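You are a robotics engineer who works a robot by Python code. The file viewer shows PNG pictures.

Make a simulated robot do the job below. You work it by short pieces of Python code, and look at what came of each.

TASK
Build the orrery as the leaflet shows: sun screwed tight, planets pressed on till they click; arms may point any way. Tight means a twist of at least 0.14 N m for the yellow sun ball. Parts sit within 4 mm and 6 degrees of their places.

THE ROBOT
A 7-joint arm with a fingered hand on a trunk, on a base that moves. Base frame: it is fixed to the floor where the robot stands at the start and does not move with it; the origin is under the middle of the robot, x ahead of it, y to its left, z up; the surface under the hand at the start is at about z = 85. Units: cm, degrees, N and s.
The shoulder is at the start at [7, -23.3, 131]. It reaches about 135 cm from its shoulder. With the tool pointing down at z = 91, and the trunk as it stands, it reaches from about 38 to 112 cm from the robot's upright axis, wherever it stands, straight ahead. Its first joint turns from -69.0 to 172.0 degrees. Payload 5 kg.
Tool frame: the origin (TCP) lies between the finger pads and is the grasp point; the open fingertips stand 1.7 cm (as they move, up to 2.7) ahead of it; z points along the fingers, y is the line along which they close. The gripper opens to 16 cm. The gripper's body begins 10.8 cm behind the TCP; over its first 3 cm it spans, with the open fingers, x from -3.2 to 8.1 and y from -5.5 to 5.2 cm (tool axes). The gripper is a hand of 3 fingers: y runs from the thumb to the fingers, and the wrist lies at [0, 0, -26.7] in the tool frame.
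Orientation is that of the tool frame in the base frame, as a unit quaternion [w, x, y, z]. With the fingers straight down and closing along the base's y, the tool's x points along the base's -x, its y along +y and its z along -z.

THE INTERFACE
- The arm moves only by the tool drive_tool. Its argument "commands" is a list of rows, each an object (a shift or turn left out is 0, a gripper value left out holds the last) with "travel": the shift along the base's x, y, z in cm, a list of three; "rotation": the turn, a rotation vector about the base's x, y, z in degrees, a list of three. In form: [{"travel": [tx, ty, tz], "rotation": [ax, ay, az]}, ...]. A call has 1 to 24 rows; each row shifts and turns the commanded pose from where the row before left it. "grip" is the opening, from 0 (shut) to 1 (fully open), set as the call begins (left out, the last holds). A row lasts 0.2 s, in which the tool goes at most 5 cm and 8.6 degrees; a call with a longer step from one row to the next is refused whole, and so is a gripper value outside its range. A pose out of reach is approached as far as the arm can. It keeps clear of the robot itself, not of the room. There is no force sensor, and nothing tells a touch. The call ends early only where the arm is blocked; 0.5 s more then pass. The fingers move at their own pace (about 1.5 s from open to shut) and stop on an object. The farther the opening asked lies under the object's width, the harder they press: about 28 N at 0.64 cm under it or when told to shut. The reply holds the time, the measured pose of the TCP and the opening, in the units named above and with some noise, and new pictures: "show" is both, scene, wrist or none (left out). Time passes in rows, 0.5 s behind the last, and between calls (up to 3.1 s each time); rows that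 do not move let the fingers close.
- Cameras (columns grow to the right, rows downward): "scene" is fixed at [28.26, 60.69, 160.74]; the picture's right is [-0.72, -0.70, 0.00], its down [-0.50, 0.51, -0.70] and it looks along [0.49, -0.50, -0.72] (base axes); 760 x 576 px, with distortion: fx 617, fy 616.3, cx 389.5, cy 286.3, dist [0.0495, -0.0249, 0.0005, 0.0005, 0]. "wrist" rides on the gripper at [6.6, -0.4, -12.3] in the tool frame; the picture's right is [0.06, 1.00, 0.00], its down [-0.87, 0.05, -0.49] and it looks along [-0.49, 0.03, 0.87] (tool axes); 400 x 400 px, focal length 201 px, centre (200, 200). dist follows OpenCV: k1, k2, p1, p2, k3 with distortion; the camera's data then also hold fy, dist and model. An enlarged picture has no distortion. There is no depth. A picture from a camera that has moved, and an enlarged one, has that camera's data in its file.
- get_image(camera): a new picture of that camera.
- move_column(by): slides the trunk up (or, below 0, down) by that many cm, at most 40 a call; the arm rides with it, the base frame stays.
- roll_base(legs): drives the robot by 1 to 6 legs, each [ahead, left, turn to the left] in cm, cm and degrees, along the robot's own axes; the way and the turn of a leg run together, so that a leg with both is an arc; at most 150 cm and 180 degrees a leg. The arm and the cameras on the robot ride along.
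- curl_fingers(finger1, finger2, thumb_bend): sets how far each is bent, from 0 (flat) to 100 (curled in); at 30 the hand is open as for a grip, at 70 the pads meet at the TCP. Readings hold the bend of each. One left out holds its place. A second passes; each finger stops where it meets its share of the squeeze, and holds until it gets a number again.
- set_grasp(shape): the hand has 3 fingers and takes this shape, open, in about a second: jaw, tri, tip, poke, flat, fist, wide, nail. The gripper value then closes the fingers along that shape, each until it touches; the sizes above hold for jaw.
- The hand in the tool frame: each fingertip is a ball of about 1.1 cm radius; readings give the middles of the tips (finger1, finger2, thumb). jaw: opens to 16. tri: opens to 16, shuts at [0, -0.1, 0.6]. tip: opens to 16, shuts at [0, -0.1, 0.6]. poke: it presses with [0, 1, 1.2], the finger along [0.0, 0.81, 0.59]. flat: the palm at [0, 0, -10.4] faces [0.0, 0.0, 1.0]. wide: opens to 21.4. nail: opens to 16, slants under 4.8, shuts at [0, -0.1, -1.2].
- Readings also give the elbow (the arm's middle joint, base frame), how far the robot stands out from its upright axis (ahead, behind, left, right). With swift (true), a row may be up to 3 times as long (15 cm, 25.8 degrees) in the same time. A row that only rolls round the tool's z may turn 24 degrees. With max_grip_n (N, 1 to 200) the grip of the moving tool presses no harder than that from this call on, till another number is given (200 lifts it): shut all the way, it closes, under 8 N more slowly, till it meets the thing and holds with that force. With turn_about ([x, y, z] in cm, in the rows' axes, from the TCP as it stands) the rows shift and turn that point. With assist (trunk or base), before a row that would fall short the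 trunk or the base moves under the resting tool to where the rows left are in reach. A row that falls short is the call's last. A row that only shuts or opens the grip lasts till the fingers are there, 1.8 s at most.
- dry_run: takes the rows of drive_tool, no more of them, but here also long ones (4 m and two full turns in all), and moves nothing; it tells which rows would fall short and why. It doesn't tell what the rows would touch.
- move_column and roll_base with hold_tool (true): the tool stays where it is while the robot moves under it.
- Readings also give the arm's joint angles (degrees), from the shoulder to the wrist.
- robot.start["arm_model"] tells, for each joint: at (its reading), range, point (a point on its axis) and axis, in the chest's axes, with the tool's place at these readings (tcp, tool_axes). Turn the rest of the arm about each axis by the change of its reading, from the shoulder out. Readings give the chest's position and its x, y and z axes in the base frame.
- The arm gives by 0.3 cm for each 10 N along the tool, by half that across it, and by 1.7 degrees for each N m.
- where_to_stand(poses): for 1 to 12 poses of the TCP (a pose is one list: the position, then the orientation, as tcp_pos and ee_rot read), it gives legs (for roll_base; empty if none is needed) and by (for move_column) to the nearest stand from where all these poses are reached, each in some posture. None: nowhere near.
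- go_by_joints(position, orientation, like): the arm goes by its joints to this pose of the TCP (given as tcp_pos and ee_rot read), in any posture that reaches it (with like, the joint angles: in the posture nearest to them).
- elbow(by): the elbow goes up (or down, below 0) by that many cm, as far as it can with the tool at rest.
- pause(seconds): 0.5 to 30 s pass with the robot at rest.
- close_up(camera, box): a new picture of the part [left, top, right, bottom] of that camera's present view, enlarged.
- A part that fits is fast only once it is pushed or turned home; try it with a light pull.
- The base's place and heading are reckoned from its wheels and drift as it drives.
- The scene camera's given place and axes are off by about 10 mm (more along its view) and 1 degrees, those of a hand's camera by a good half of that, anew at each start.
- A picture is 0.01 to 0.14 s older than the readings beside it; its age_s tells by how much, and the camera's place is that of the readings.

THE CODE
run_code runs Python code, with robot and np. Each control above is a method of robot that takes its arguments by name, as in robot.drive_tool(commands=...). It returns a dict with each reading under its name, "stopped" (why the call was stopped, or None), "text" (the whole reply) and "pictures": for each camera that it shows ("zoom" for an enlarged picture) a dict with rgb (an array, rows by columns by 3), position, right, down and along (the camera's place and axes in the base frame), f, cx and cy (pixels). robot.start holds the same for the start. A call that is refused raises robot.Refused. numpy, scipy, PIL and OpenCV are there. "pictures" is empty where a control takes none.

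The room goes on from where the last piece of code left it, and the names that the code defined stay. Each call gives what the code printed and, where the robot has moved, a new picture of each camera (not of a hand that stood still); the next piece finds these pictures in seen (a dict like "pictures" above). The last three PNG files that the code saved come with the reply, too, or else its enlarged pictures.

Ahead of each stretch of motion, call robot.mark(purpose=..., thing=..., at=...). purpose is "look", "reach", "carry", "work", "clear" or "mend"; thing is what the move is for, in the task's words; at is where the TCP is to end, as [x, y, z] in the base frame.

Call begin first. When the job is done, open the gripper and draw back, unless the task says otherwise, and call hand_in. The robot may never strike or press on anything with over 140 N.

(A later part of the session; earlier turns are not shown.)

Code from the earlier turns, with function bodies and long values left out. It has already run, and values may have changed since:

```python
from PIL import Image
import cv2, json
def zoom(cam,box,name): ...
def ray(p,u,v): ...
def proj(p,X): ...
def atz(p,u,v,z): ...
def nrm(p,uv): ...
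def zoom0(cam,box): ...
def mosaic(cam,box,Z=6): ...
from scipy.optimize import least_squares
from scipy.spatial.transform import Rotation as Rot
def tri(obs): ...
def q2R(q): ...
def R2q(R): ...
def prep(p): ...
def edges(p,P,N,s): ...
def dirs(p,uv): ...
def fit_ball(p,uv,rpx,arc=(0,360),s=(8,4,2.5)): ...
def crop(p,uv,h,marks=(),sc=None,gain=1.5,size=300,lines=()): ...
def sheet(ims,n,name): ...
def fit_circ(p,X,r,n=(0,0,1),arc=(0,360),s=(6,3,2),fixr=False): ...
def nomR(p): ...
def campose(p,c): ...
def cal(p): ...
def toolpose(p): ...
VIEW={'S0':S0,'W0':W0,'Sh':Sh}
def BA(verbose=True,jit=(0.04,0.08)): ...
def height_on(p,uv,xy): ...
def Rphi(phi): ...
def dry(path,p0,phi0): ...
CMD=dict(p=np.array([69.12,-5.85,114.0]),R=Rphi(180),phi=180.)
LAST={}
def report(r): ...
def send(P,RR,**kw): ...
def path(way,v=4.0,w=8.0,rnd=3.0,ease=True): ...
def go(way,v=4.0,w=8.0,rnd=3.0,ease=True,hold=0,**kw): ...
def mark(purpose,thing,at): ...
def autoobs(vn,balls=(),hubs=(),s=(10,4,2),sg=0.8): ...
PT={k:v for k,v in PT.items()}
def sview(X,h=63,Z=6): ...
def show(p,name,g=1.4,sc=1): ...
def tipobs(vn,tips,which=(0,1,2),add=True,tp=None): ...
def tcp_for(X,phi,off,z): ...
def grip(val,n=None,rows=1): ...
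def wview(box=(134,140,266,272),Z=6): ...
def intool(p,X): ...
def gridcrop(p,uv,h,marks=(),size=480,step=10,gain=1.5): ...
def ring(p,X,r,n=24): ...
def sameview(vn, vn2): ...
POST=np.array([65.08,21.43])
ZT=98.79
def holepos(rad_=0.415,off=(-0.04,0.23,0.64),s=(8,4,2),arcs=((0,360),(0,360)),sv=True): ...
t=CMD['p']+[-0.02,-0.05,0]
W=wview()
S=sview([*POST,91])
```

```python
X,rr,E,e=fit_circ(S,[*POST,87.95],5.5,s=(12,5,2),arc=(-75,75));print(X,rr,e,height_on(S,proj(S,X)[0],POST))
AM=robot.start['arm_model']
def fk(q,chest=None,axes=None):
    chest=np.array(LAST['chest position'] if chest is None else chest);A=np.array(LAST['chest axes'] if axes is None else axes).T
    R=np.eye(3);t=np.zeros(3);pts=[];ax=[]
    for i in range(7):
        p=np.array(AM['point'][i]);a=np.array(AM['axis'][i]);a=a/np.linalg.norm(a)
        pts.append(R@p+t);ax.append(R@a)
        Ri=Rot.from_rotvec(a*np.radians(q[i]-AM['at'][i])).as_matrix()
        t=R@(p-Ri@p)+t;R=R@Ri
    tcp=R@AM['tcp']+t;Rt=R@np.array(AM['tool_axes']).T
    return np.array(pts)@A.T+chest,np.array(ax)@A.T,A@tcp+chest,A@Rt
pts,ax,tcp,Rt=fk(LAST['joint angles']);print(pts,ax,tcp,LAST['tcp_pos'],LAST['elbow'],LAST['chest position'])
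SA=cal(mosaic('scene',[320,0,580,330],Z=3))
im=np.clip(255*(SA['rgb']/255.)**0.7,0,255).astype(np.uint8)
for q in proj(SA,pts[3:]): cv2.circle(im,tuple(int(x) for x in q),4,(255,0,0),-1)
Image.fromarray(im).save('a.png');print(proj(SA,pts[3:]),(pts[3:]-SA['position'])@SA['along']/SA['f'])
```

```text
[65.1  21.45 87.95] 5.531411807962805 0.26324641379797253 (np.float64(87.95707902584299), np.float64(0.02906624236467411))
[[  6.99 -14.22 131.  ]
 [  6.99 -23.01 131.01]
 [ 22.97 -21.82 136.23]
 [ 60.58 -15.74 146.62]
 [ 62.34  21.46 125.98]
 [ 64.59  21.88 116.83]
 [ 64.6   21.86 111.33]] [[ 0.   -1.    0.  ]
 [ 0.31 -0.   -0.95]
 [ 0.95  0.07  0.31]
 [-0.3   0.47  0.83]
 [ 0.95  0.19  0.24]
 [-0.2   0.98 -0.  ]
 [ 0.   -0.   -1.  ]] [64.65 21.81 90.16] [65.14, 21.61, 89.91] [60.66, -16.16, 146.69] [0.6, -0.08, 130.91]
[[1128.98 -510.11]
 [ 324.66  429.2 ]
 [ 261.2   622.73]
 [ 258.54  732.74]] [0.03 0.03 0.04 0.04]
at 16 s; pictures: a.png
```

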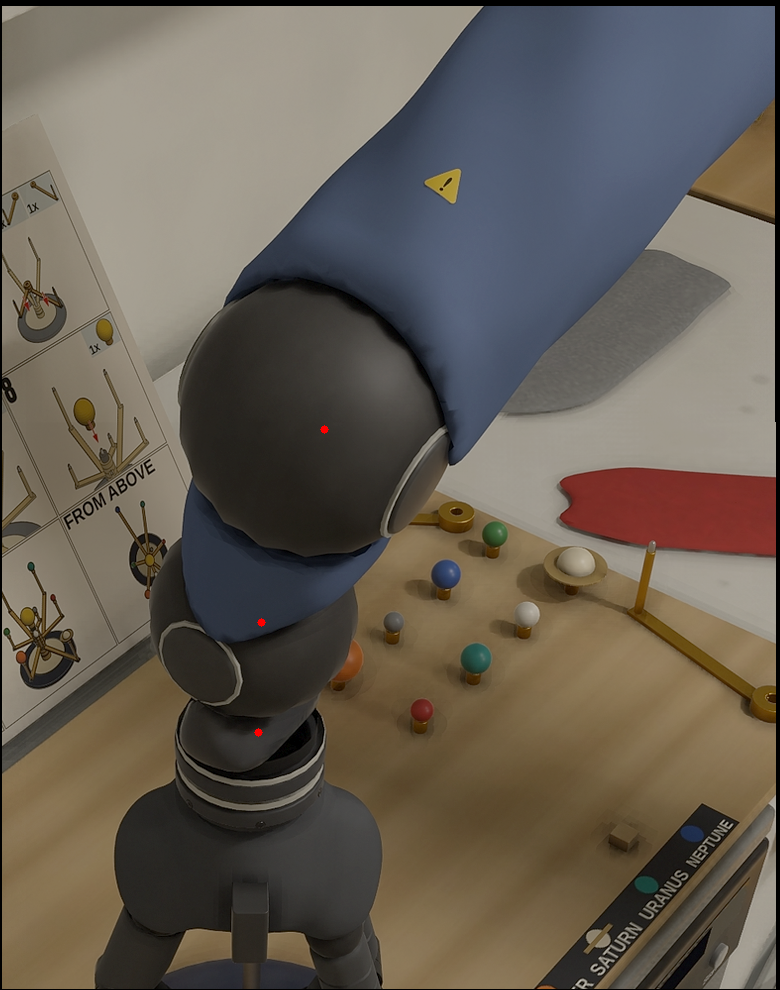

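```python
LIM=np.array(AM['range'])
def shelfdist(X):
    X=np.atleast_2d(X);h=(92.0-0.1*X[:,1]-X[:,0])*0.995;v=127.9-X[:,2]
    return np.where((h>0)|(v>0),np.hypot(np.maximum(h,0),np.maximum(v,0)),np.maximum(h,v))
def clear(q,chest=None):
    pts,ax,tcp,Rt=fk(q,chest);t=np.linspace(0.08,1,12)[:,None]
    return min(shelfdist(pts[4])[0]-4.65,shelfdist(pts[5])[0]-3.8,(shelfdist(pts[4]+t*(pts[3]-pts[4]))-5.2).min())
def ik(p,R,q0,ez=None,chest=None):
    def res(q):
        pts,ax,tcp,Rt=fk(q,chest)
        r=np.r_[tcp-p,np.degrees(Rot.from_matrix(Rt@R.T).as_rotvec())]
        return np.r_[r,(pts[3,2]-ez)*0.3] if ez is not None else np.r_[r,0.003*(q-q0)]
    s=least_squares(res,np.clip(q0,LIM[:,0]+.1,LIM[:,1]-.1),bounds=(LIM[:,0],LIM[:,1]));return s.x,np.abs(s.fun[:6]).max()
q0=np.array(LAST['joint angles'])
for k in('aN','aE','sun','aV'):
    for dz in(0,-10,10):
        ch=np.array(LAST['chest position'])+[0,0,dz]
        for ez in(-12,-5,2,9,16):
            p=np.r_[PT[k][:2],88.0 if k!='sun' else 89.7];q,e=ik(p,Rphi(270),q0,131+dz+ez,ch)
            pts=fk(q,ch)[0]
            if e<0.1: print(k,dz,ez,q.round(0),'j5',pts[4].round(1),'elb',pts[3].round(0),'clear',round(clear(q,ch),1))
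```

```text
aN 0 2 [  94.  -12. -111.   50.  -75.   16.  -26.] j5 [ 84.9  26.5 123.7] elb [ 61.  -8. 133.] clear 1.4
aN 0 9 [ 102.  -16. -131.   57.  -57.   33.  -12.] j5 [ 82.3  26.4 122.6] elb [ 60.  -5. 140.] clear 4.2
aN -10 9 [ 101.  -12. -110.   53.  -78.   22.  -25.] j5 [ 84.1  26.9 123.4] elb [ 60.  -8. 130.] clear 2.2
aN -10 16 [ 110.  -15. -129.   60.  -59.   38.  -11.] j5 [ 81.6  26.5 122.1] elb [ 58.  -6. 137.] clear 5.1
aN 10 -12 [ 77. -14. -86.  37. -84. -14. -41.] j5 [ 88.9  23.9 123.8] elb [ 59.  -6. 129.] clear -0.5
aN 10 -5 [  86.  -14. -113.   44.  -72.   13.  -29.] j5 [ 85.5  26.4 123.9] elb [ 60.  -6. 136.] clear 1.0
aN 10 2 [  95.  -18. -135.   52.  -52.   31.  -11.] j5 [ 82.5  26.3 122.8] elb [ 60.  -3. 143.] clear 3.9
aE 0 2 [  93.   18. -105.   72.  -77.    7.  -36.] j5 [ 89.6  -6.3 124. ] elb [ 61. -37. 133.] clear 0.3
aE 0 9 [ 101.   15. -122.   75.  -64.   18.  -29.] j5 [ 88.   -5.6 123.6] elb [ 61. -34. 140.] clear 1.6
aE 0 16 [ 110.    9. -140.   78.  -47.   28.  -19.] j5 [ 86.4  -5.6 123. ] elb [ 61. -29. 147.] clear 3.2
aE -10 9 [ 101.   18. -106.   74.  -80.   13.  -34.] j5 [ 88.8  -5.7 123.8] elb [ 61. -37. 130.] clear 0.9
aE -10 16 [ 109.   15. -123.   77.  -67.   24.  -28.] j5 [ 87.2  -5.2 123.3] elb [ 60. -35. 137.] clear 2.4
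aE 10 -12 [ 77.  18. -87.  64. -84. -11. -44.] j5 [ 91.8  -8.2 123.9] elb [ 60. -36. 129.] clear -0.6
aE 10 -5 [  86.   17. -105.   67.  -73.    2.  -39.] j5 [ 90.2  -6.7 124.1] elb [ 62. -36. 136.] clear -0.1
aE 10 2 [  94.   14. -123.   71.  -61.   14.  -31.] j5 [ 88.6  -5.8 123.8] elb [ 62. -33. 143.] clear 1.0
aE 10 9 [ 102.    7. -142.   74.  -43.   24.  -19.] j5 [ 86.9  -5.7 123.3] elb [ 62. -28. 150.] clear 2.7
sun 0 2 [  93.   23. -103.   75.  -80.    6.  -38.] j5 [ 89.3 -11.9 125.8] elb [ 60. -42. 133.] clear -0.3
sun 0 9 [ 102.   21. -119.   78.  -68.   16.  -33.] j5 [ 87.9 -11.1 125.4] elb [ 60. -40. 140.] clear 1.1
sun 0 16 [ 110.   15. -136.   81.  -52.   25.  -24.] j5 [ 86.4 -10.9 124.9] elb [ 60. -35. 147.] clear 2.6
sun -10 9 [ 101.   23. -104.   77.  -83.   12.  -37.] j5 [ 88.5 -11.3 125.6] elb [ 59. -42. 130.] clear 0.5
sun -10 16 [ 109.   21. -120.   79.  -70.   22.  -32.] j5 [ 87.1 -10.6 125.1] elb [ 58. -40. 137.] clear 1.9
sun 10 -5 [  85.   22. -101.   71.  -76.    0.  -41.] j5 [ 90.  -12.5 125.8] elb [ 60. -41. 136.] clear -0.8
sun 10 2 [  94.   20. -119.   74.  -64.   11.  -34.] j5 [ 88.6 -11.5 125.6] elb [ 61. -39. 143.] clear 0.4
sun 10 9 [ 102.   14. -137.   77.  -49.   21.  -25.] j5 [ 87.  -11.1 125.2] elb [ 61. -34. 150.] clear 2.0
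aV 0 2 [  93.   32. -105.   80.  -77.    5.  -42.] j5 [ 87.7 -21.9 124.1] elb [ 57. -50. 133.] clear 2.9
aV 0 9 [ 102.   29. -122.   82.  -65.   14.  -37.] j5 [ 86.5 -21.  123.8] elb [ 57. -47. 140.] clear 4.0
aV 0 16 [ 111.   23. -140.   85.  -50.   23.  -29.] j5 [ 85.1 -20.7 123.4] elb [ 57. -43. 147.] clear 5.3
aV -10 9 [ 102.   32. -107.   82.  -81.   11.  -41.] j5 [ 86.9 -21.2 123.9] elb [ 56. -50. 130.] clear 3.6
aV -10 16 [ 111.   29. -124.   84.  -68.   20.  -36.] j5 [ 85.7 -20.5 123.5] elb [ 55. -47. 137.] clear 4.8
aV 10 -12 [ 76.  31. -85.  73. -84. -11. -50.] j5 [ 89.5 -23.8 123.9] elb [ 55. -49. 129.] clear 1.6
aV 10 -5 [  85.   31. -103.   75.  -74.    0.  -45.] j5 [ 88.3 -22.4 124.1] elb [ 57. -49. 136.] clear 2.4
aV 10 2 [  94.   28. -121.   78.  -62.   10.  -39.] j5 [ 87.1 -21.4 124. ] elb [ 58. -46. 143.] clear 3.4
aV 10 9 [ 103.   22. -140.   80.  -47.   19.  -29.] j5 [ 85.7 -21.  123.6] elb [ 59. -42. 150.] clear 4.7
at 16 s; pictures: none, as the robot has not moved
```

```python
mark('clear','month dial',[*CMD['p'][:2],102])
p=CMD['p'].copy()
P,RR,k=path([([p[0],p[1],102.0],315)],v=4)
send([p]+list(P),[CMD['R']]+RR,grip=0.2)
w=PT['wash']
mark('reach','washer',[w[0],w[1],86.8])
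report(robot.set_grasp(shape='nail'))
go([([w[0]-3,w[1]-1,101.5],335),([w[0],w[1],99],343)],v=3,grip=0.21)
go([([w[0],w[1],91.5],343)],v=3.5)
W=wview((110,110,290,290));S=sview([w[0],w[1],90]);show(W,'a.png',sc=0.8);show(S,'b.png');print(toolpose(W)[0]-CMD['p'])
```

```text
t 18.3 tcp [65.22, 21.55, 102.0] err [ 0.09 -0.04  0.  ] rot [ 0.11 -0.04 -0.03] w 3.16 tips [[1.49, 2.67, 0.57], [-1.5, 2.6, 0.74], [0.03, -2.65, 0.56]] j [116.0, -1.6, -112.5, 99.6, -62.8, 21.6, -33.7] 
t 19.2 tcp [65.24, 21.55, 101.97] err [ 0.11 -0.04 -0.03] rot [0.04 0.11 0.08] w 15.9 tips [[1.52, 8.89, 0.7], [-1.45, 8.73, 0.68], [0.01, -9.01, 0.61]] j [116.0, -1.7, -112.6, 99.6, -62.8, 21.7, -33.7] 
t 20.9 tcp [77.6, 26.14, 98.91] err [-0.02 -0.03 -0.09] rot [0.15 0.21 0.09] w 6.23 tips [[1.38, 3.32, -1.11], [-1.56, 3.5, -0.82], [0.06, -5.13, 0.52]] j [114.7, -10.9, -123.4, 77.8, -56.8, 31.2, -72.2] 
t 22.3 tcp [77.61, 26.25, 91.31] err [-0.01  0.08 -0.19] rot [ 0.13  0.1  -0.02] w 3.46 tips [[1.57, 2.67, -1.17], [-1.51, 2.8, -1.18], [-0.02, -2.9, -1.26]] j [108.5, -11.3, -124.0, 76.5, -56.7, 25.8, -72.9] 
[-0.01  0.03  0.01]
at 22 s; pictures: scene, wrist, a.png, b.png
```

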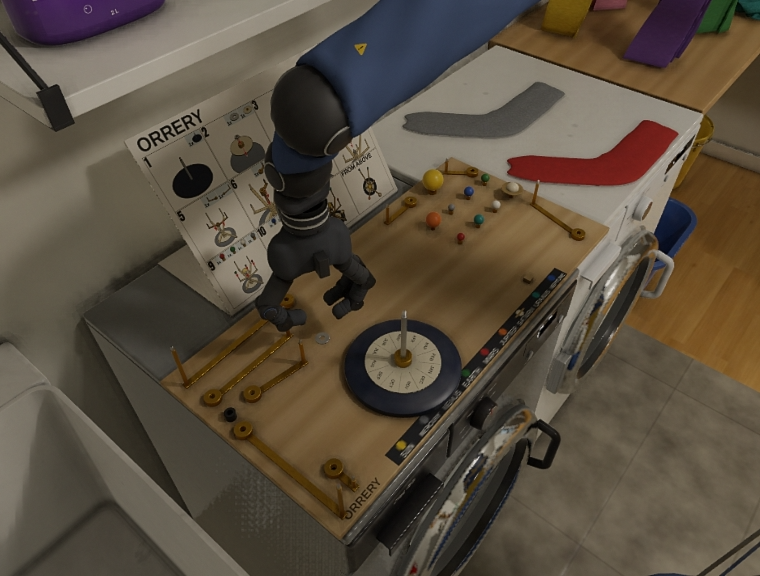

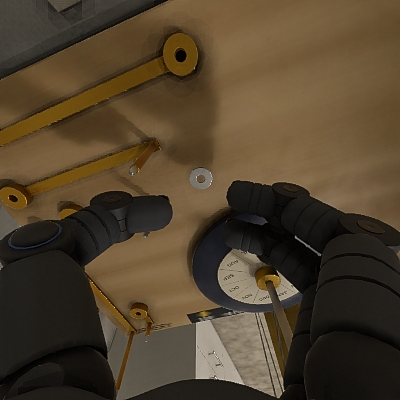

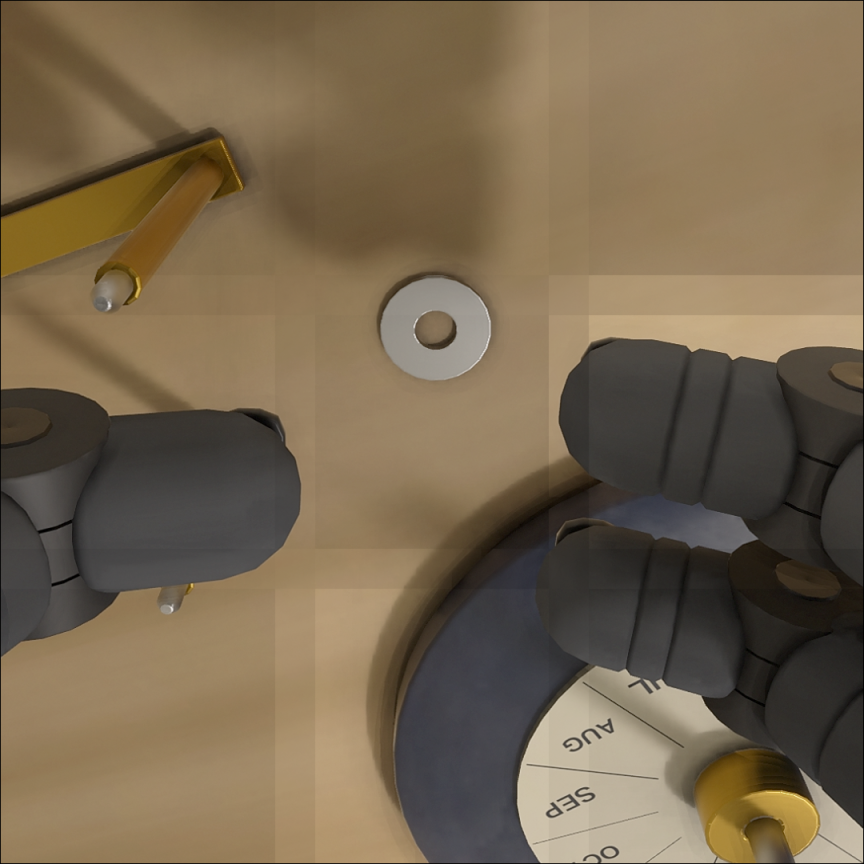

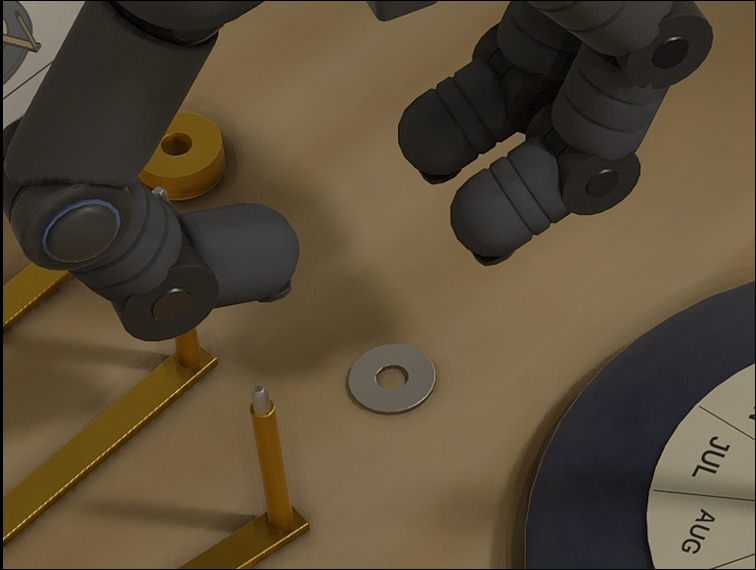

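```python
VIEW['W4']=W;W4=W;S4=S
ims=autoobs('W4',hubs=['wash'],s=(10,5,2))
X,rr,E,e=fit_circ(W,PT['wash'],1.1,s=(10,4,2));print('washer by wrist',X,rr,'in tool',intool(W,X))
def ontool(p,uv,axis,val,pose=None):
    o,R=pose if pose is not None else toolpose(p);a,d=ray(p,*uv);a=R.T@(a-o);d=R.T@d;return a+d*(val-a[axis])/d[axis]
pose=(CMD['p']+[0,0.03,-0.05],CMD['R'])
for uv in((290,287),(280,299),(260,301)): print('thumb S',ontool(S,uv,0,-0.58,pose))
for uv in((474,256),(488,264),(505,260)): print('f2 S',ontool(S,uv,0,-2.08,pose))
for uv in((284,440),(275,415),(245,409)): print('thumb W',ontool(W,np.array(uv)/0.8,0,0.58))
for uv in((581,355),(595,341),(615,339)): print('f1 W',ontool(W,np.array(uv)/0.8,0,2.08))
sheet([gridcrop(S,(255,270),70,step=20),gridcrop(S,(490,220),70,step=20),gridcrop(W,(310,560),100,step=20),gridcrop(W,(740,700),100,step=20)],2,'a.png')
```

```text
wash [7.9 9.7] 1.102 0.15 True
washer by wrist [77.43 26.09 86.3 ] 1.101511820982391 in tool [-0.13  0.18  5.21]
thumb S [-0.58 -2.44 -0.43]
thumb S [-0.58 -2.74 -0.14]
thumb S [-0.58 -3.23 -0.35]
f2 S [-2.08  1.77 -0.8 ]
f2 S [-2.08  2.11 -0.31]
f2 S [-2.08  2.56 -0.21]
thumb W [ 0.58 -2.07 -0.78]
thumb W [ 0.58 -2.3  -0.04]
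thumb W [ 0.58 -2.76  0.09]
f1 W [ 2.08  1.95 -0.66]
f1 W [ 2.08  2.22 -0.14]
f1 W [ 2.08  2.53 -0.03]
at 22 s; pictures: a.png
```

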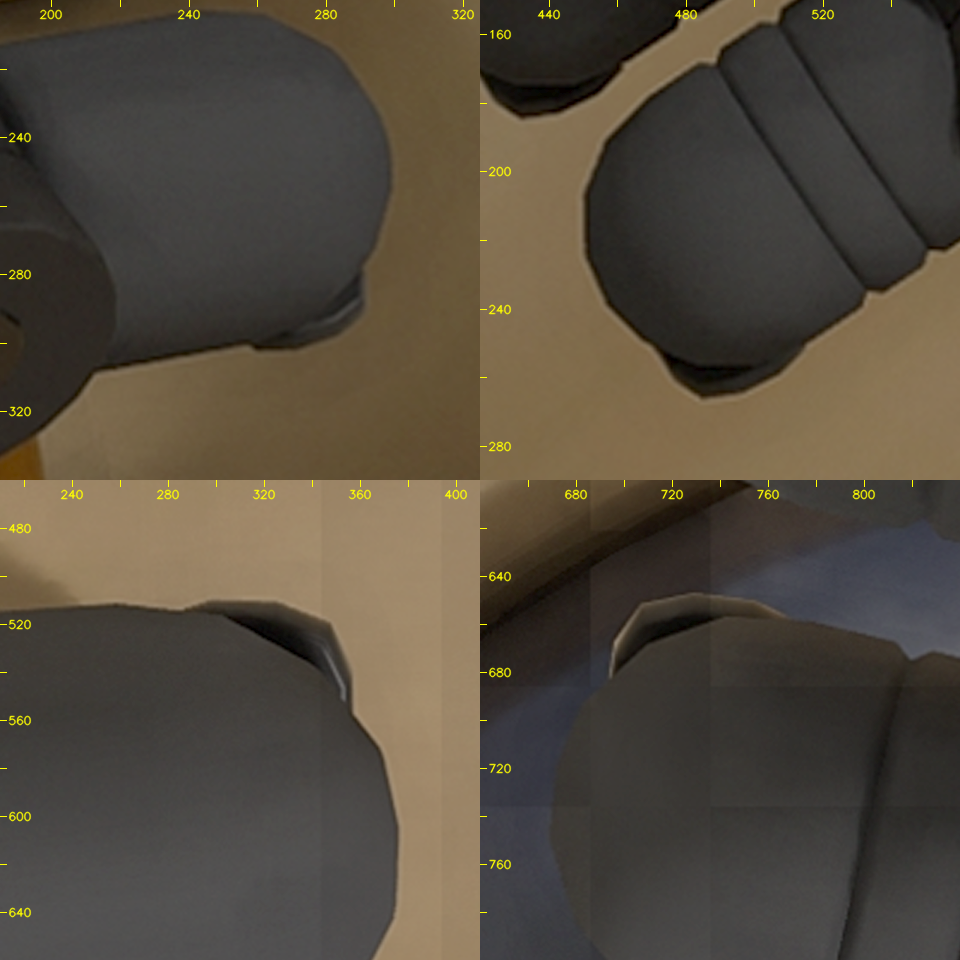

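```python
zb=86.17
t=CMD['p']+CMD['R']@[-0.11,0.03,0];t[2]=86.2
P,RR,k=path([([t[0],t[1],86.6],343)],v=2.0)
send(list(P)+[t+[0,0,0.2],t],RR+[RR[-1]]*2)
W=wview();S=sview([w[0],w[1],87.5]);show(W,'a.png');show(S,'b.png');print(toolpose(W)[0]-CMD['p'])
```

```text
t 23.8 tcp [77.52, 26.13, 86.26] err [ 0.01 -0.05  0.06] rot [-0.02 -0.11 -0.02] w 3.46 tips [[1.57, 2.67, -1.17], [-1.51, 2.8, -1.18], [-0.02, -2.9, -1.26]] j [103.0, -10.9, -122.7, 74.6, -58.7, 21.0, -75.2] 
[ 0.17 -0.11  0.1 ]
at 24 s; pictures: scene, wrist, a.png, b.png
```

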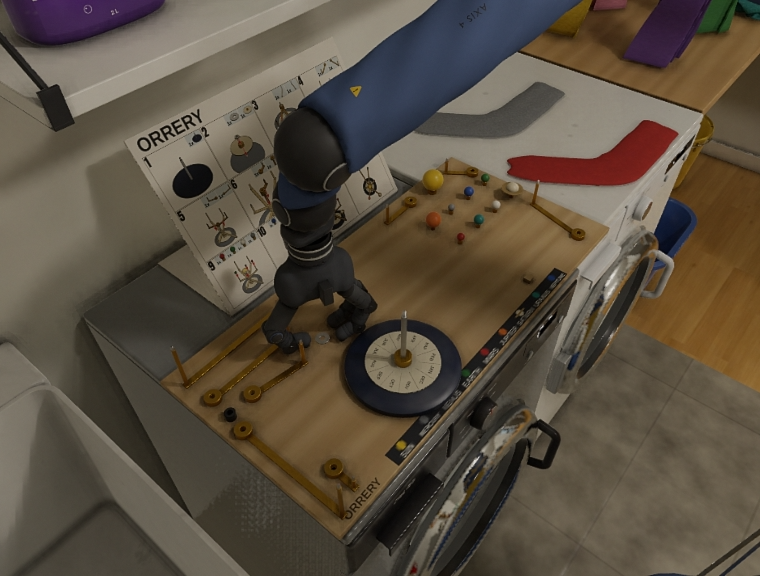

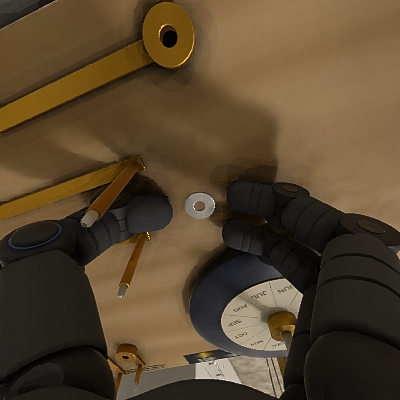

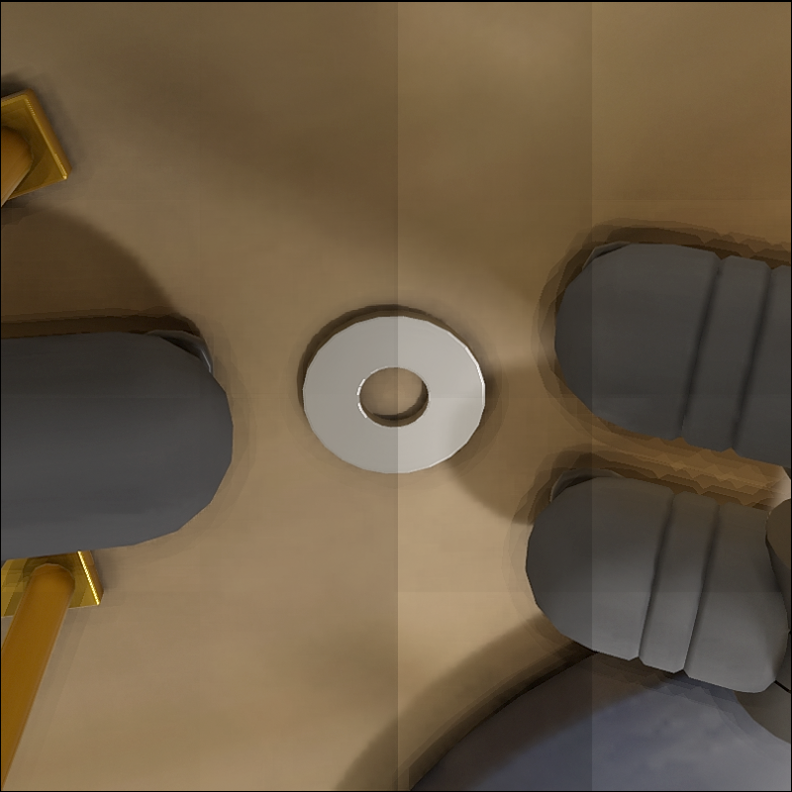

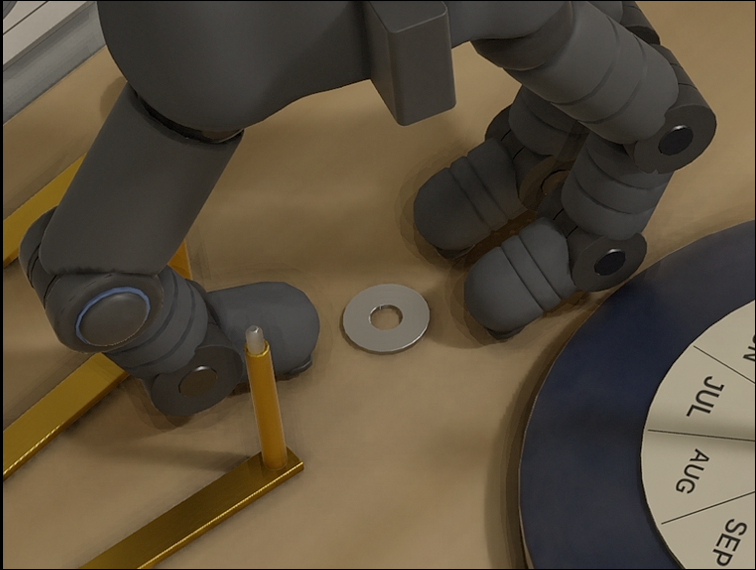

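```python
X,rr,E,e=fit_circ(W,toolpose(W)[0]+CMD['R']@[0,0.15,0],1.1,s=(10,4,2));print('washer in tool (z=0 assumed)',intool(W,X),rr)
send([CMD['p']-[0,0,0.15]],[CMD['R']])
Wn=wview((167,167,233,233));X,rr,E,e=fit_circ(Wn,toolpose(Wn)[0]+CMD['R']@[0,0.15,0],1.1,s=(10,4,2));print(intool(Wn,X),rr,toolpose(Wn)[0]-CMD['p'])
Sn=sview([w[0],w[1],87.5])
def shift(a,b,box):
    x0,y0,x1,y1=box;f=lambda p:cv2.cvtColor(p['rgb'][y0:y1,x0:x1],cv2.COLOR_RGB2GRAY).astype(np.float32)
    A,B=f(a),f(b);A=cv2.GaussianBlur(A,(0,0),1.2);B=cv2.GaussianBlur(B,(0,0),1.2);M=np.eye(2,3,dtype=np.float32)
    cc,M=cv2.findTransformECC(A,B,M,cv2.MOTION_TRANSLATION,(3,100,1e-5));return M[:,2]
for n,b in dict(palm=(350,10,480,140),thumb=(275,270,330,390),f2=(455,240,560,345),f1=(405,155,480,260),wash=(335,275,440,360)).items(): print(n,shift(S,Sn,b))
```

```text
washer in tool (z=0 assumed) [-0.11  0.04  0.  ] 1.1072336466369854
t 24.3 tcp [77.47, 26.15, 86.04] err [-0.04 -0.03 -0.01] rot [-0.02 -0.11 -0.02] w 3.46 tips [[1.57, 2.67, -1.17], [-1.51, 2.8, -1.18], [-0.02, -2.9, -1.26]] j [102.9, -11.0, -122.7, 74.5, -58.6, 20.9, -75.2] 
[-0.13  0.09 -0.  ] 1.0567293123159267 [-0.06 -0.21  0.02]
palm [1.02 5.49]
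thumb [1.1  3.82]
f2 [0.54 4.04]
f1 [0.7  4.57]
wash [0.22 0.04]
at 24 s; pictures: scene, wrist, 276_zoom.png, 277_zoom.png
```

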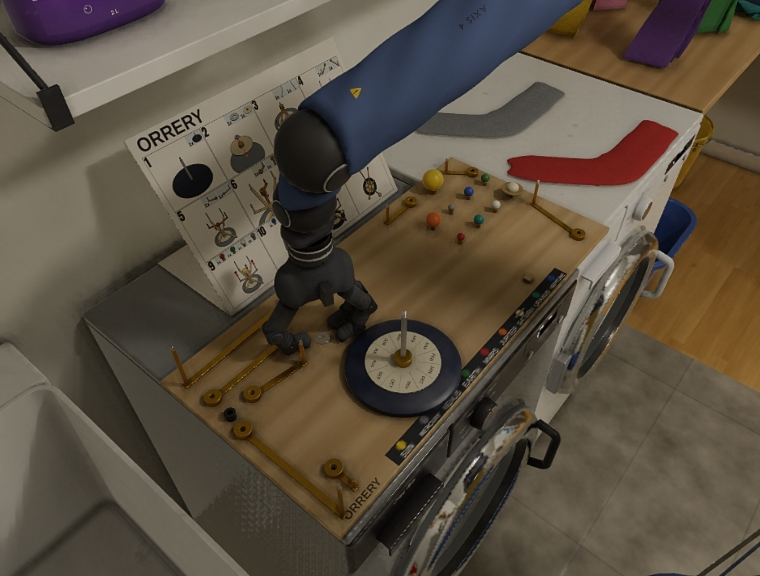

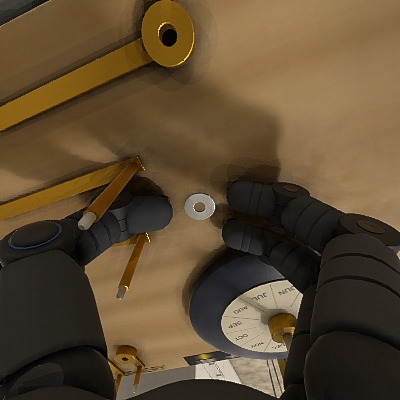

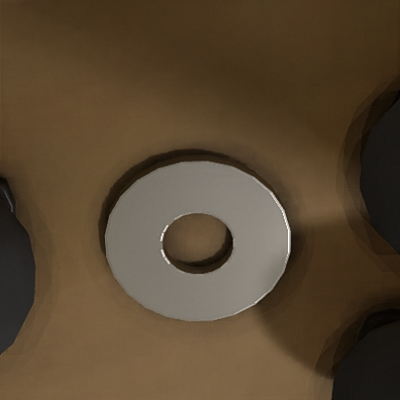

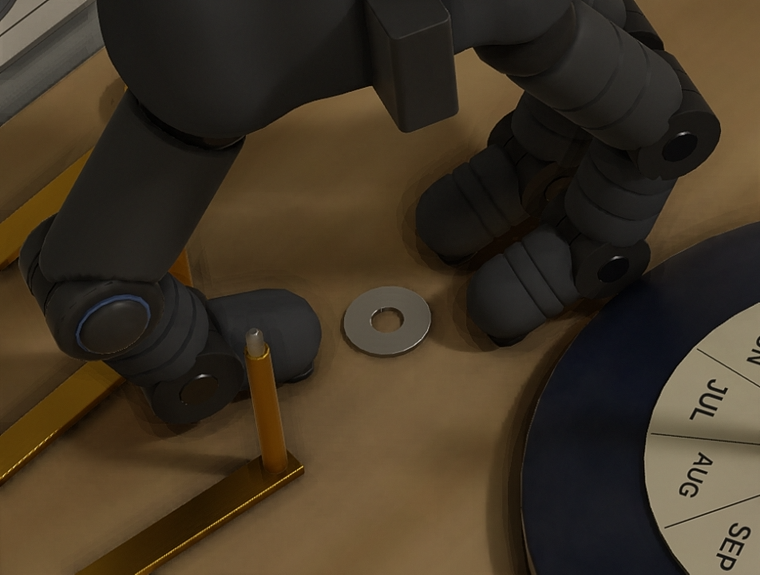

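```python
S=Sn
send([CMD['p']+CMD['R']@[-0.04,0,0.15]],[CMD['R']])
Sn=sview([w[0],w[1],87.5])
for n,b in dict(palm=(350,10,480,140),thumb=(275,270,330,390),f2=(455,240,560,345),f1=(405,155,480,260),wash=(335,275,440,360)).items(): print(n,shift(S,Sn,b))
Wn=wview();show(Wn,'a.png',sc=0.6)
X,rr,E,e=fit_circ(Wn,toolpose(Wn)[0]+CMD['R']@[-0.05,0.05,-0.35],1.1,s=(10,4,2));print(intool(Wn,X),rr,toolpose(Wn)[0]-CMD['p'])
```

```text
t 25.0 tcp [77.48, 26.15, 86.0] err [ 0.01 -0.04  0.1 ] rot [-0.02 -0.11 -0.02] w 3.44 tips [[1.57, 2.67, -1.17], [-1.49, 2.63, -1.21], [-0.02, -2.9, -1.26]] j [102.8, -11.0, -122.8, 74.4, -58.6, 20.9, -75.2] 
palm [-0.34  1.19]
thumb [-0.06  0.29]
f2 [-0.46  0.25]
f1 [-0.41  0.31]
wash [-0.01 -0.  ]
[-0.02  0.04 -0.35] 1.0946933977569282 [-0.   -0.22  0.14]
at 25 s; pictures: scene, wrist, a.png
```

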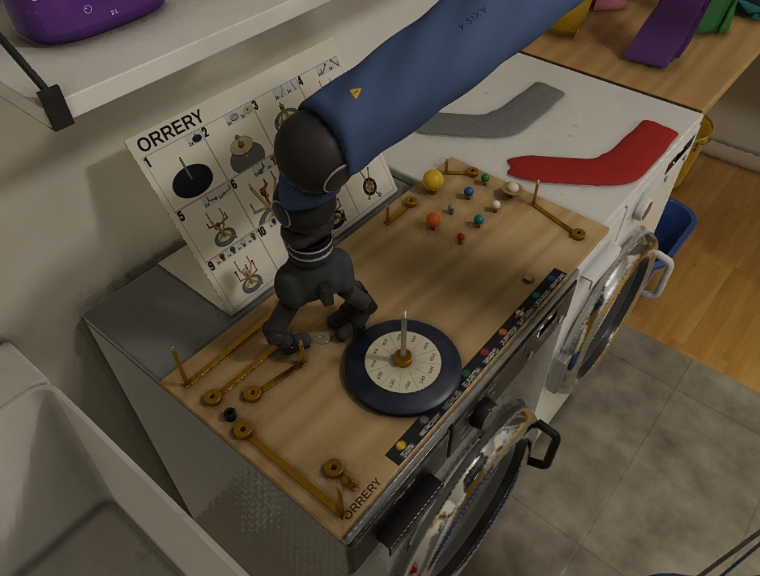

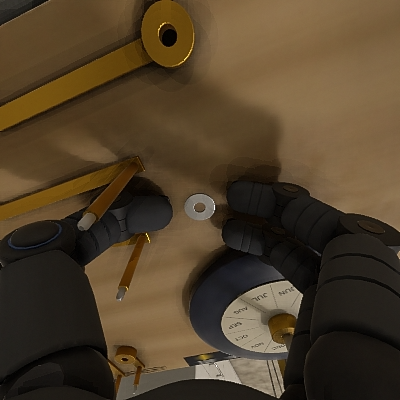

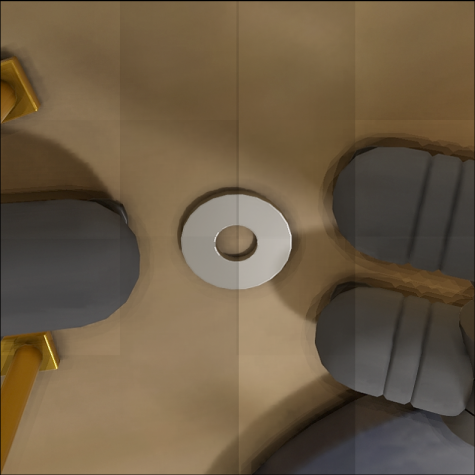

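```python
grip(0,5)
W=wview();S=sview([w[0],w[1],87.5]);show(W,'a.png');show(S,'b.png')
```

```text
t 25.7 tcp [77.46, 26.15, 86.0] err [-0.01 -0.04  0.1 ] rot [-0.02 -0.11 -0.02] w 2.26 tips [[1.48, 1.96, -1.18], [-1.43, 1.98, -1.16], [-0.04, -2.18, -1.34]] j [102.8, -11.0, -122.8, 74.5, -58.6, 20.9, -75.3]
at 26 s; pictures: scene, wrist, a.png, b.png
```

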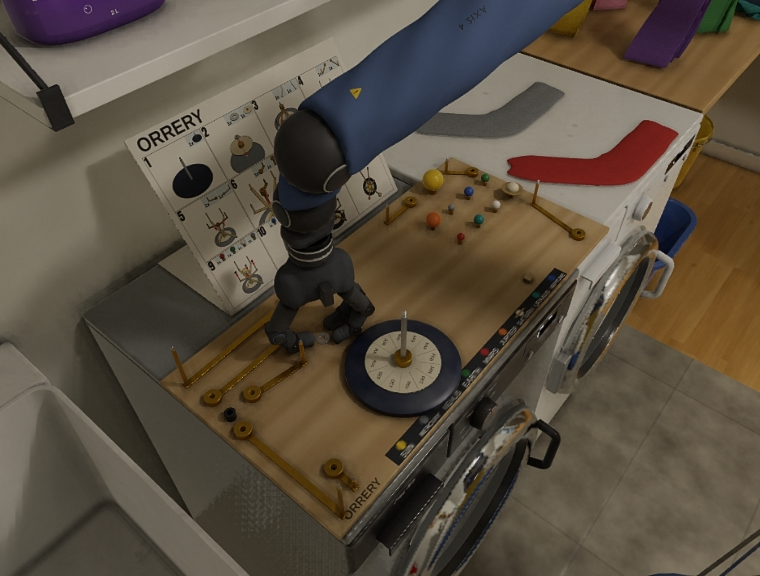

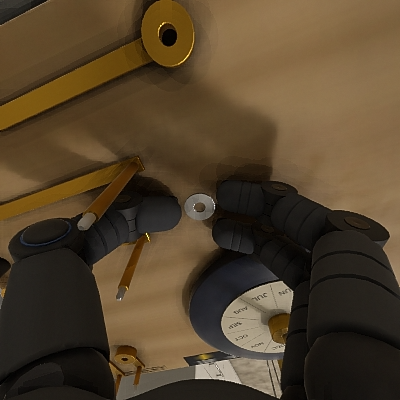

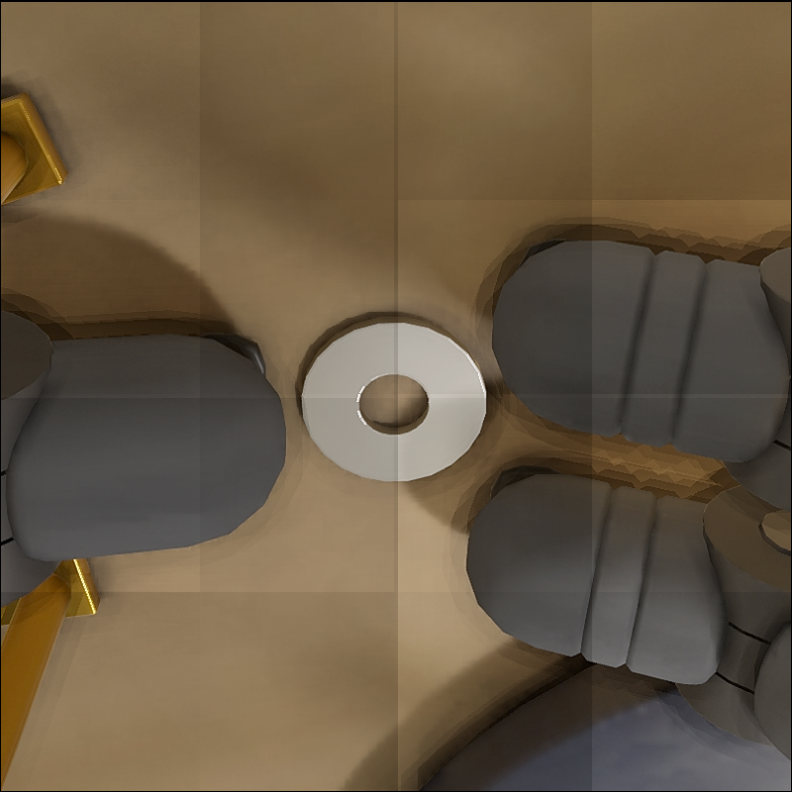

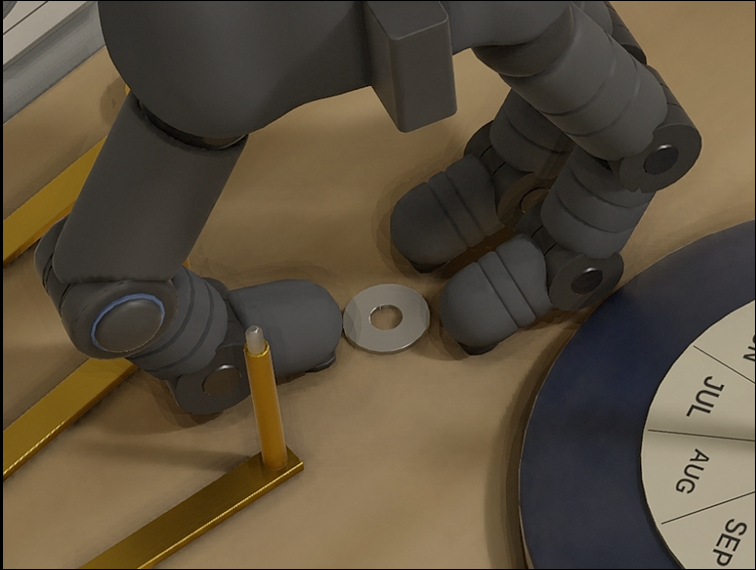

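```python
grip(0,5,rows=4)
W=wview();S=sview([w[0],w[1],87.5]);show(W,'a.png');show(S,'b.png')
```

```text
t 26.8 tcp [77.45, 26.13, 85.99] err [-0.02 -0.06  0.09] rot [-0.02 -0.11 -0.02] w 0.88 tips [[1.49, 1.34, -1.24], [-1.5, 1.25, -1.25], [0.01, -1.81, -1.4]] j [102.8, -11.0, -122.8, 74.5, -58.6, 20.8, -75.2]
at 27 s; pictures: scene, wrist, a.png, b.png
```

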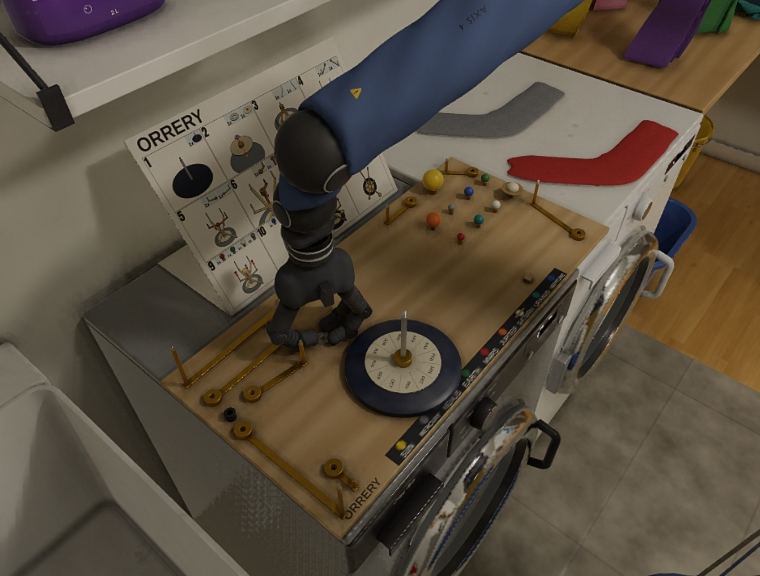

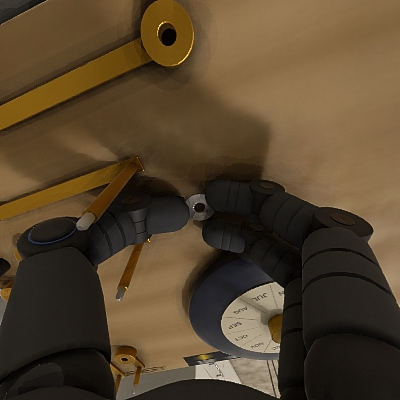

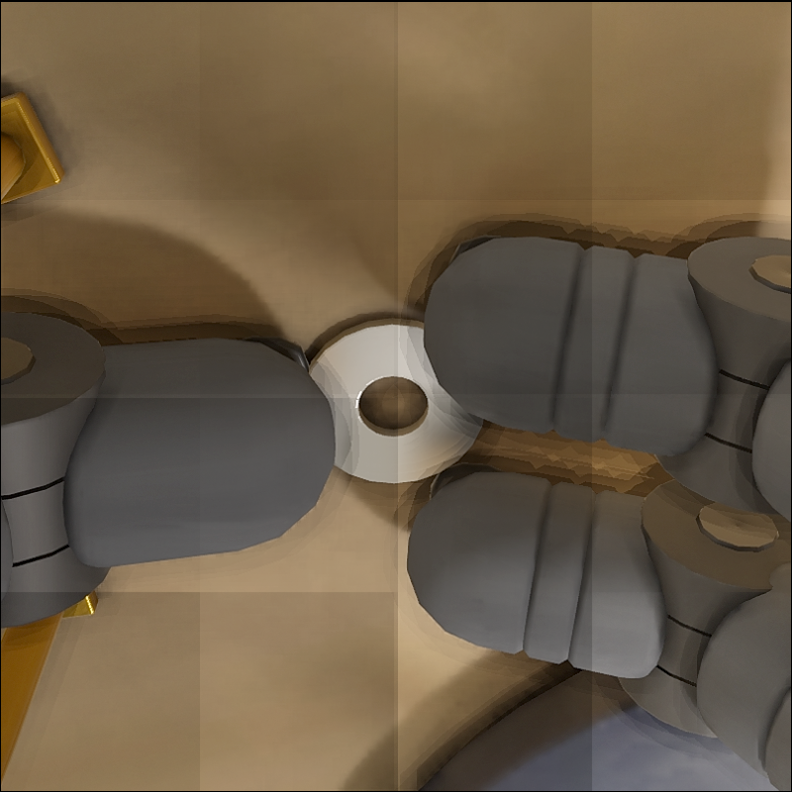

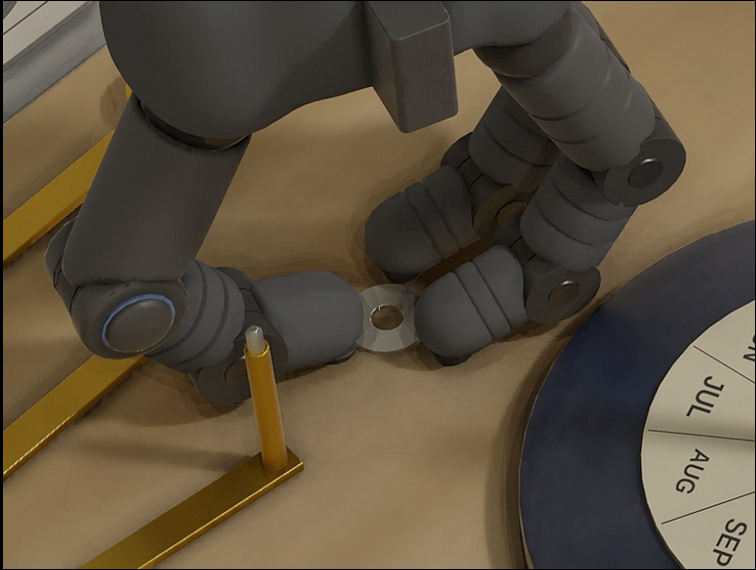

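```python
mark('carry','washer',[*POST,89.4])
p=CMD['p'].copy()
send([p,p]+[p+[0,0,z] for z in(0.4,1.2,2.0,2.8)],[CMD['R']]*6)
W=wview();S=sview([w[0],w[1],89]);show(W,'a.png');show(S,'b.png')
```

```text
t 28.4 tcp [77.5, 26.23, 88.72] err [0.03 0.04 0.02] rot [-0.02 -0.11 -0.02] w 0.78 tips [[1.49, 1.34, -1.24], [-1.5, 1.25, -1.25], [-0.04, -1.77, -1.29]] j [104.7, -10.5, -121.6, 75.3, -59.7, 22.0, -75.1]
at 28 s; pictures: scene, wrist, a.png, b.png
```

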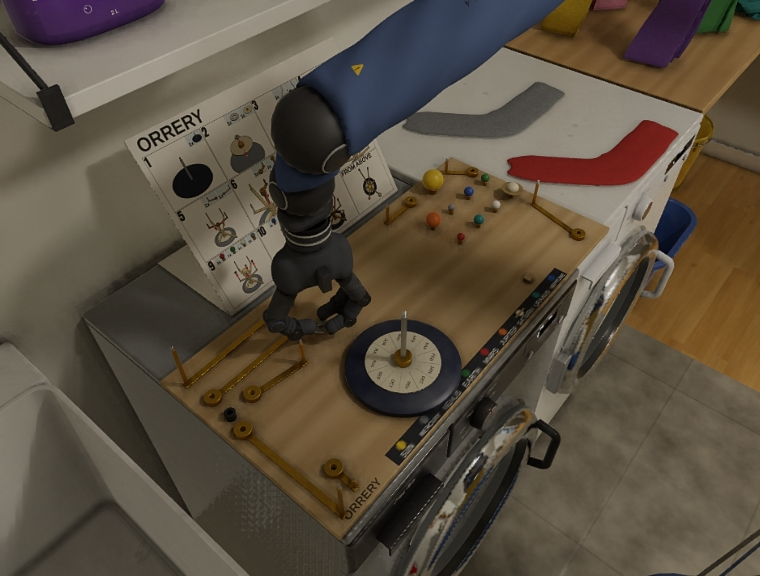

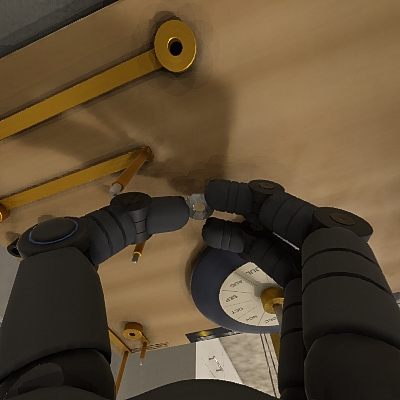

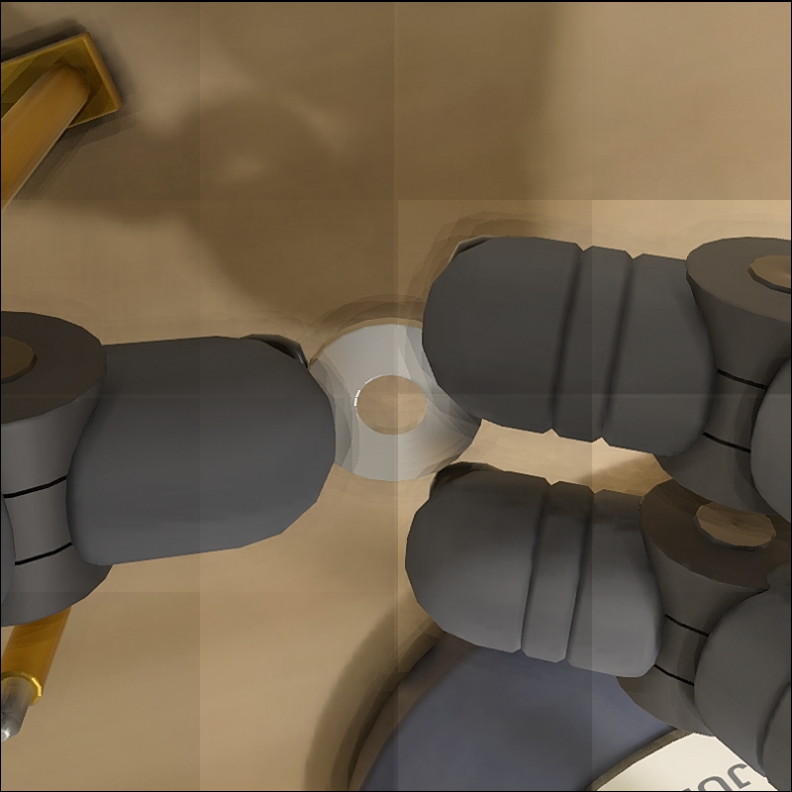

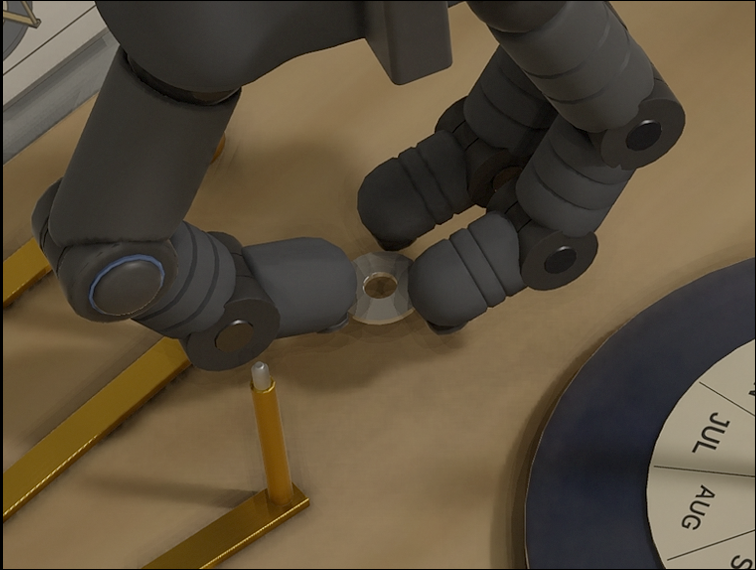

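```python
o,R=toolpose(W);Xw,rw,Ew,ew=fit_circ(W,o+R@[-0.05,0.02,-0.28],0.415,s=(8,4,2));tw=intool(W,Xw);print(tw,rw,ew)
t=tcp_for([*POST,0],343,tw,99.3)+[0.02,0.02,0]
p=CMD['p'].copy()
go([([p[0],p[1],100.2],343),(t+[0,0,0.9],343),(t,343)],v=3,rnd=4)
tw,Xs,W,S=holepos(off=tw)
```

```text
[-0.06  0.01 -0.28] 0.4176326762052268 0.19249445601430026
t 30.9 tcp [65.28, 21.4, 99.36] err [ 0.12 -0.04  0.06] rot [-0.08  0.24 -0.02] w 0.81 tips [[1.49, 1.34, -1.24], [-1.5, 1.25, -1.25], [-0.04, -1.77, -1.29]] j [113.4, -1.7, -112.4, 99.2, -63.7, 19.3, -62.2] 
in tool [-0.06  0.01 -0.28] 0.415 0.23 | by cmd [65.1  21.46 99.58] by wrist [65.29 21.42 99.73] by scene [65.26 21.48 99.58] 0.378 0.39
at 31 s; pictures: scene, wrist, a.png
```

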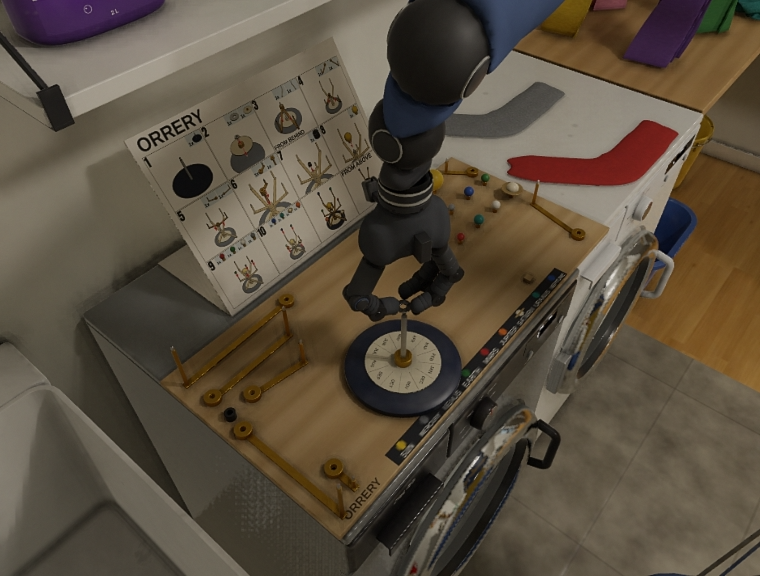

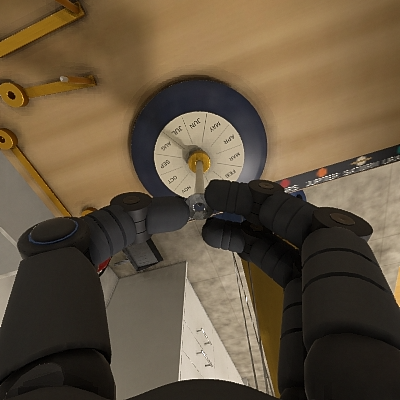

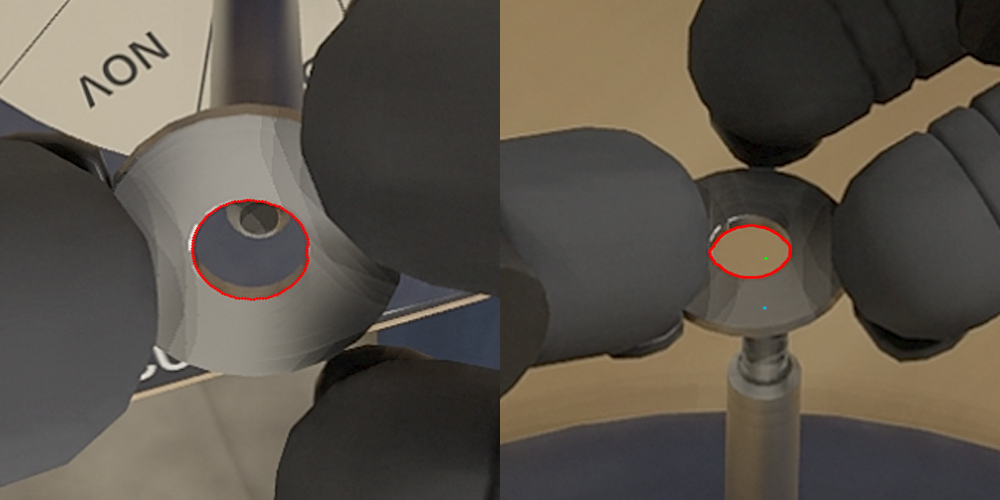

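```python
o,R=toolpose(W);c=proj(W,o+R@tw)[0].astype(int)
tp=ontool(W,c+(np.array([259,217])-250)*0.6,2,99.36-ZT);print('tip in tool',tp,'move',CMD['R']@np.r_[(tp-tw)[:2],0])
t=CMD['p']+[-0.17,-0.05,0]
send([t,t-[0,0,0.45],t-[0,0,0.9]],[CMD['R']]*3)
tw,Xs,W,S=holepos(off=tw)
```

```text
tip in tool [-0.27  0.08  0.57] move [-0.22 -0.01  0.  ]
t 31.7 tcp [65.0, 21.22, 98.38] err [ 0.01 -0.17 -0.02] rot [-0.06  0.36 -0.02] w 0.81 tips [[1.49, 1.34, -1.24], [-1.5, 1.25, -1.25], [-0.04, -1.77, -1.29]] j [112.8, -1.7, -112.7, 99.4, -63.6, 18.7, -62.0] 
in tool [-0.06  0.01 -0.28] 0.414 0.25 | by cmd [64.93 21.41 98.68] by wrist [65.07 21.32 98.84] by scene [65.08 21.35 98.68] 0.375 0.39
at 32 s; pictures: scene, wrist, a.png
```

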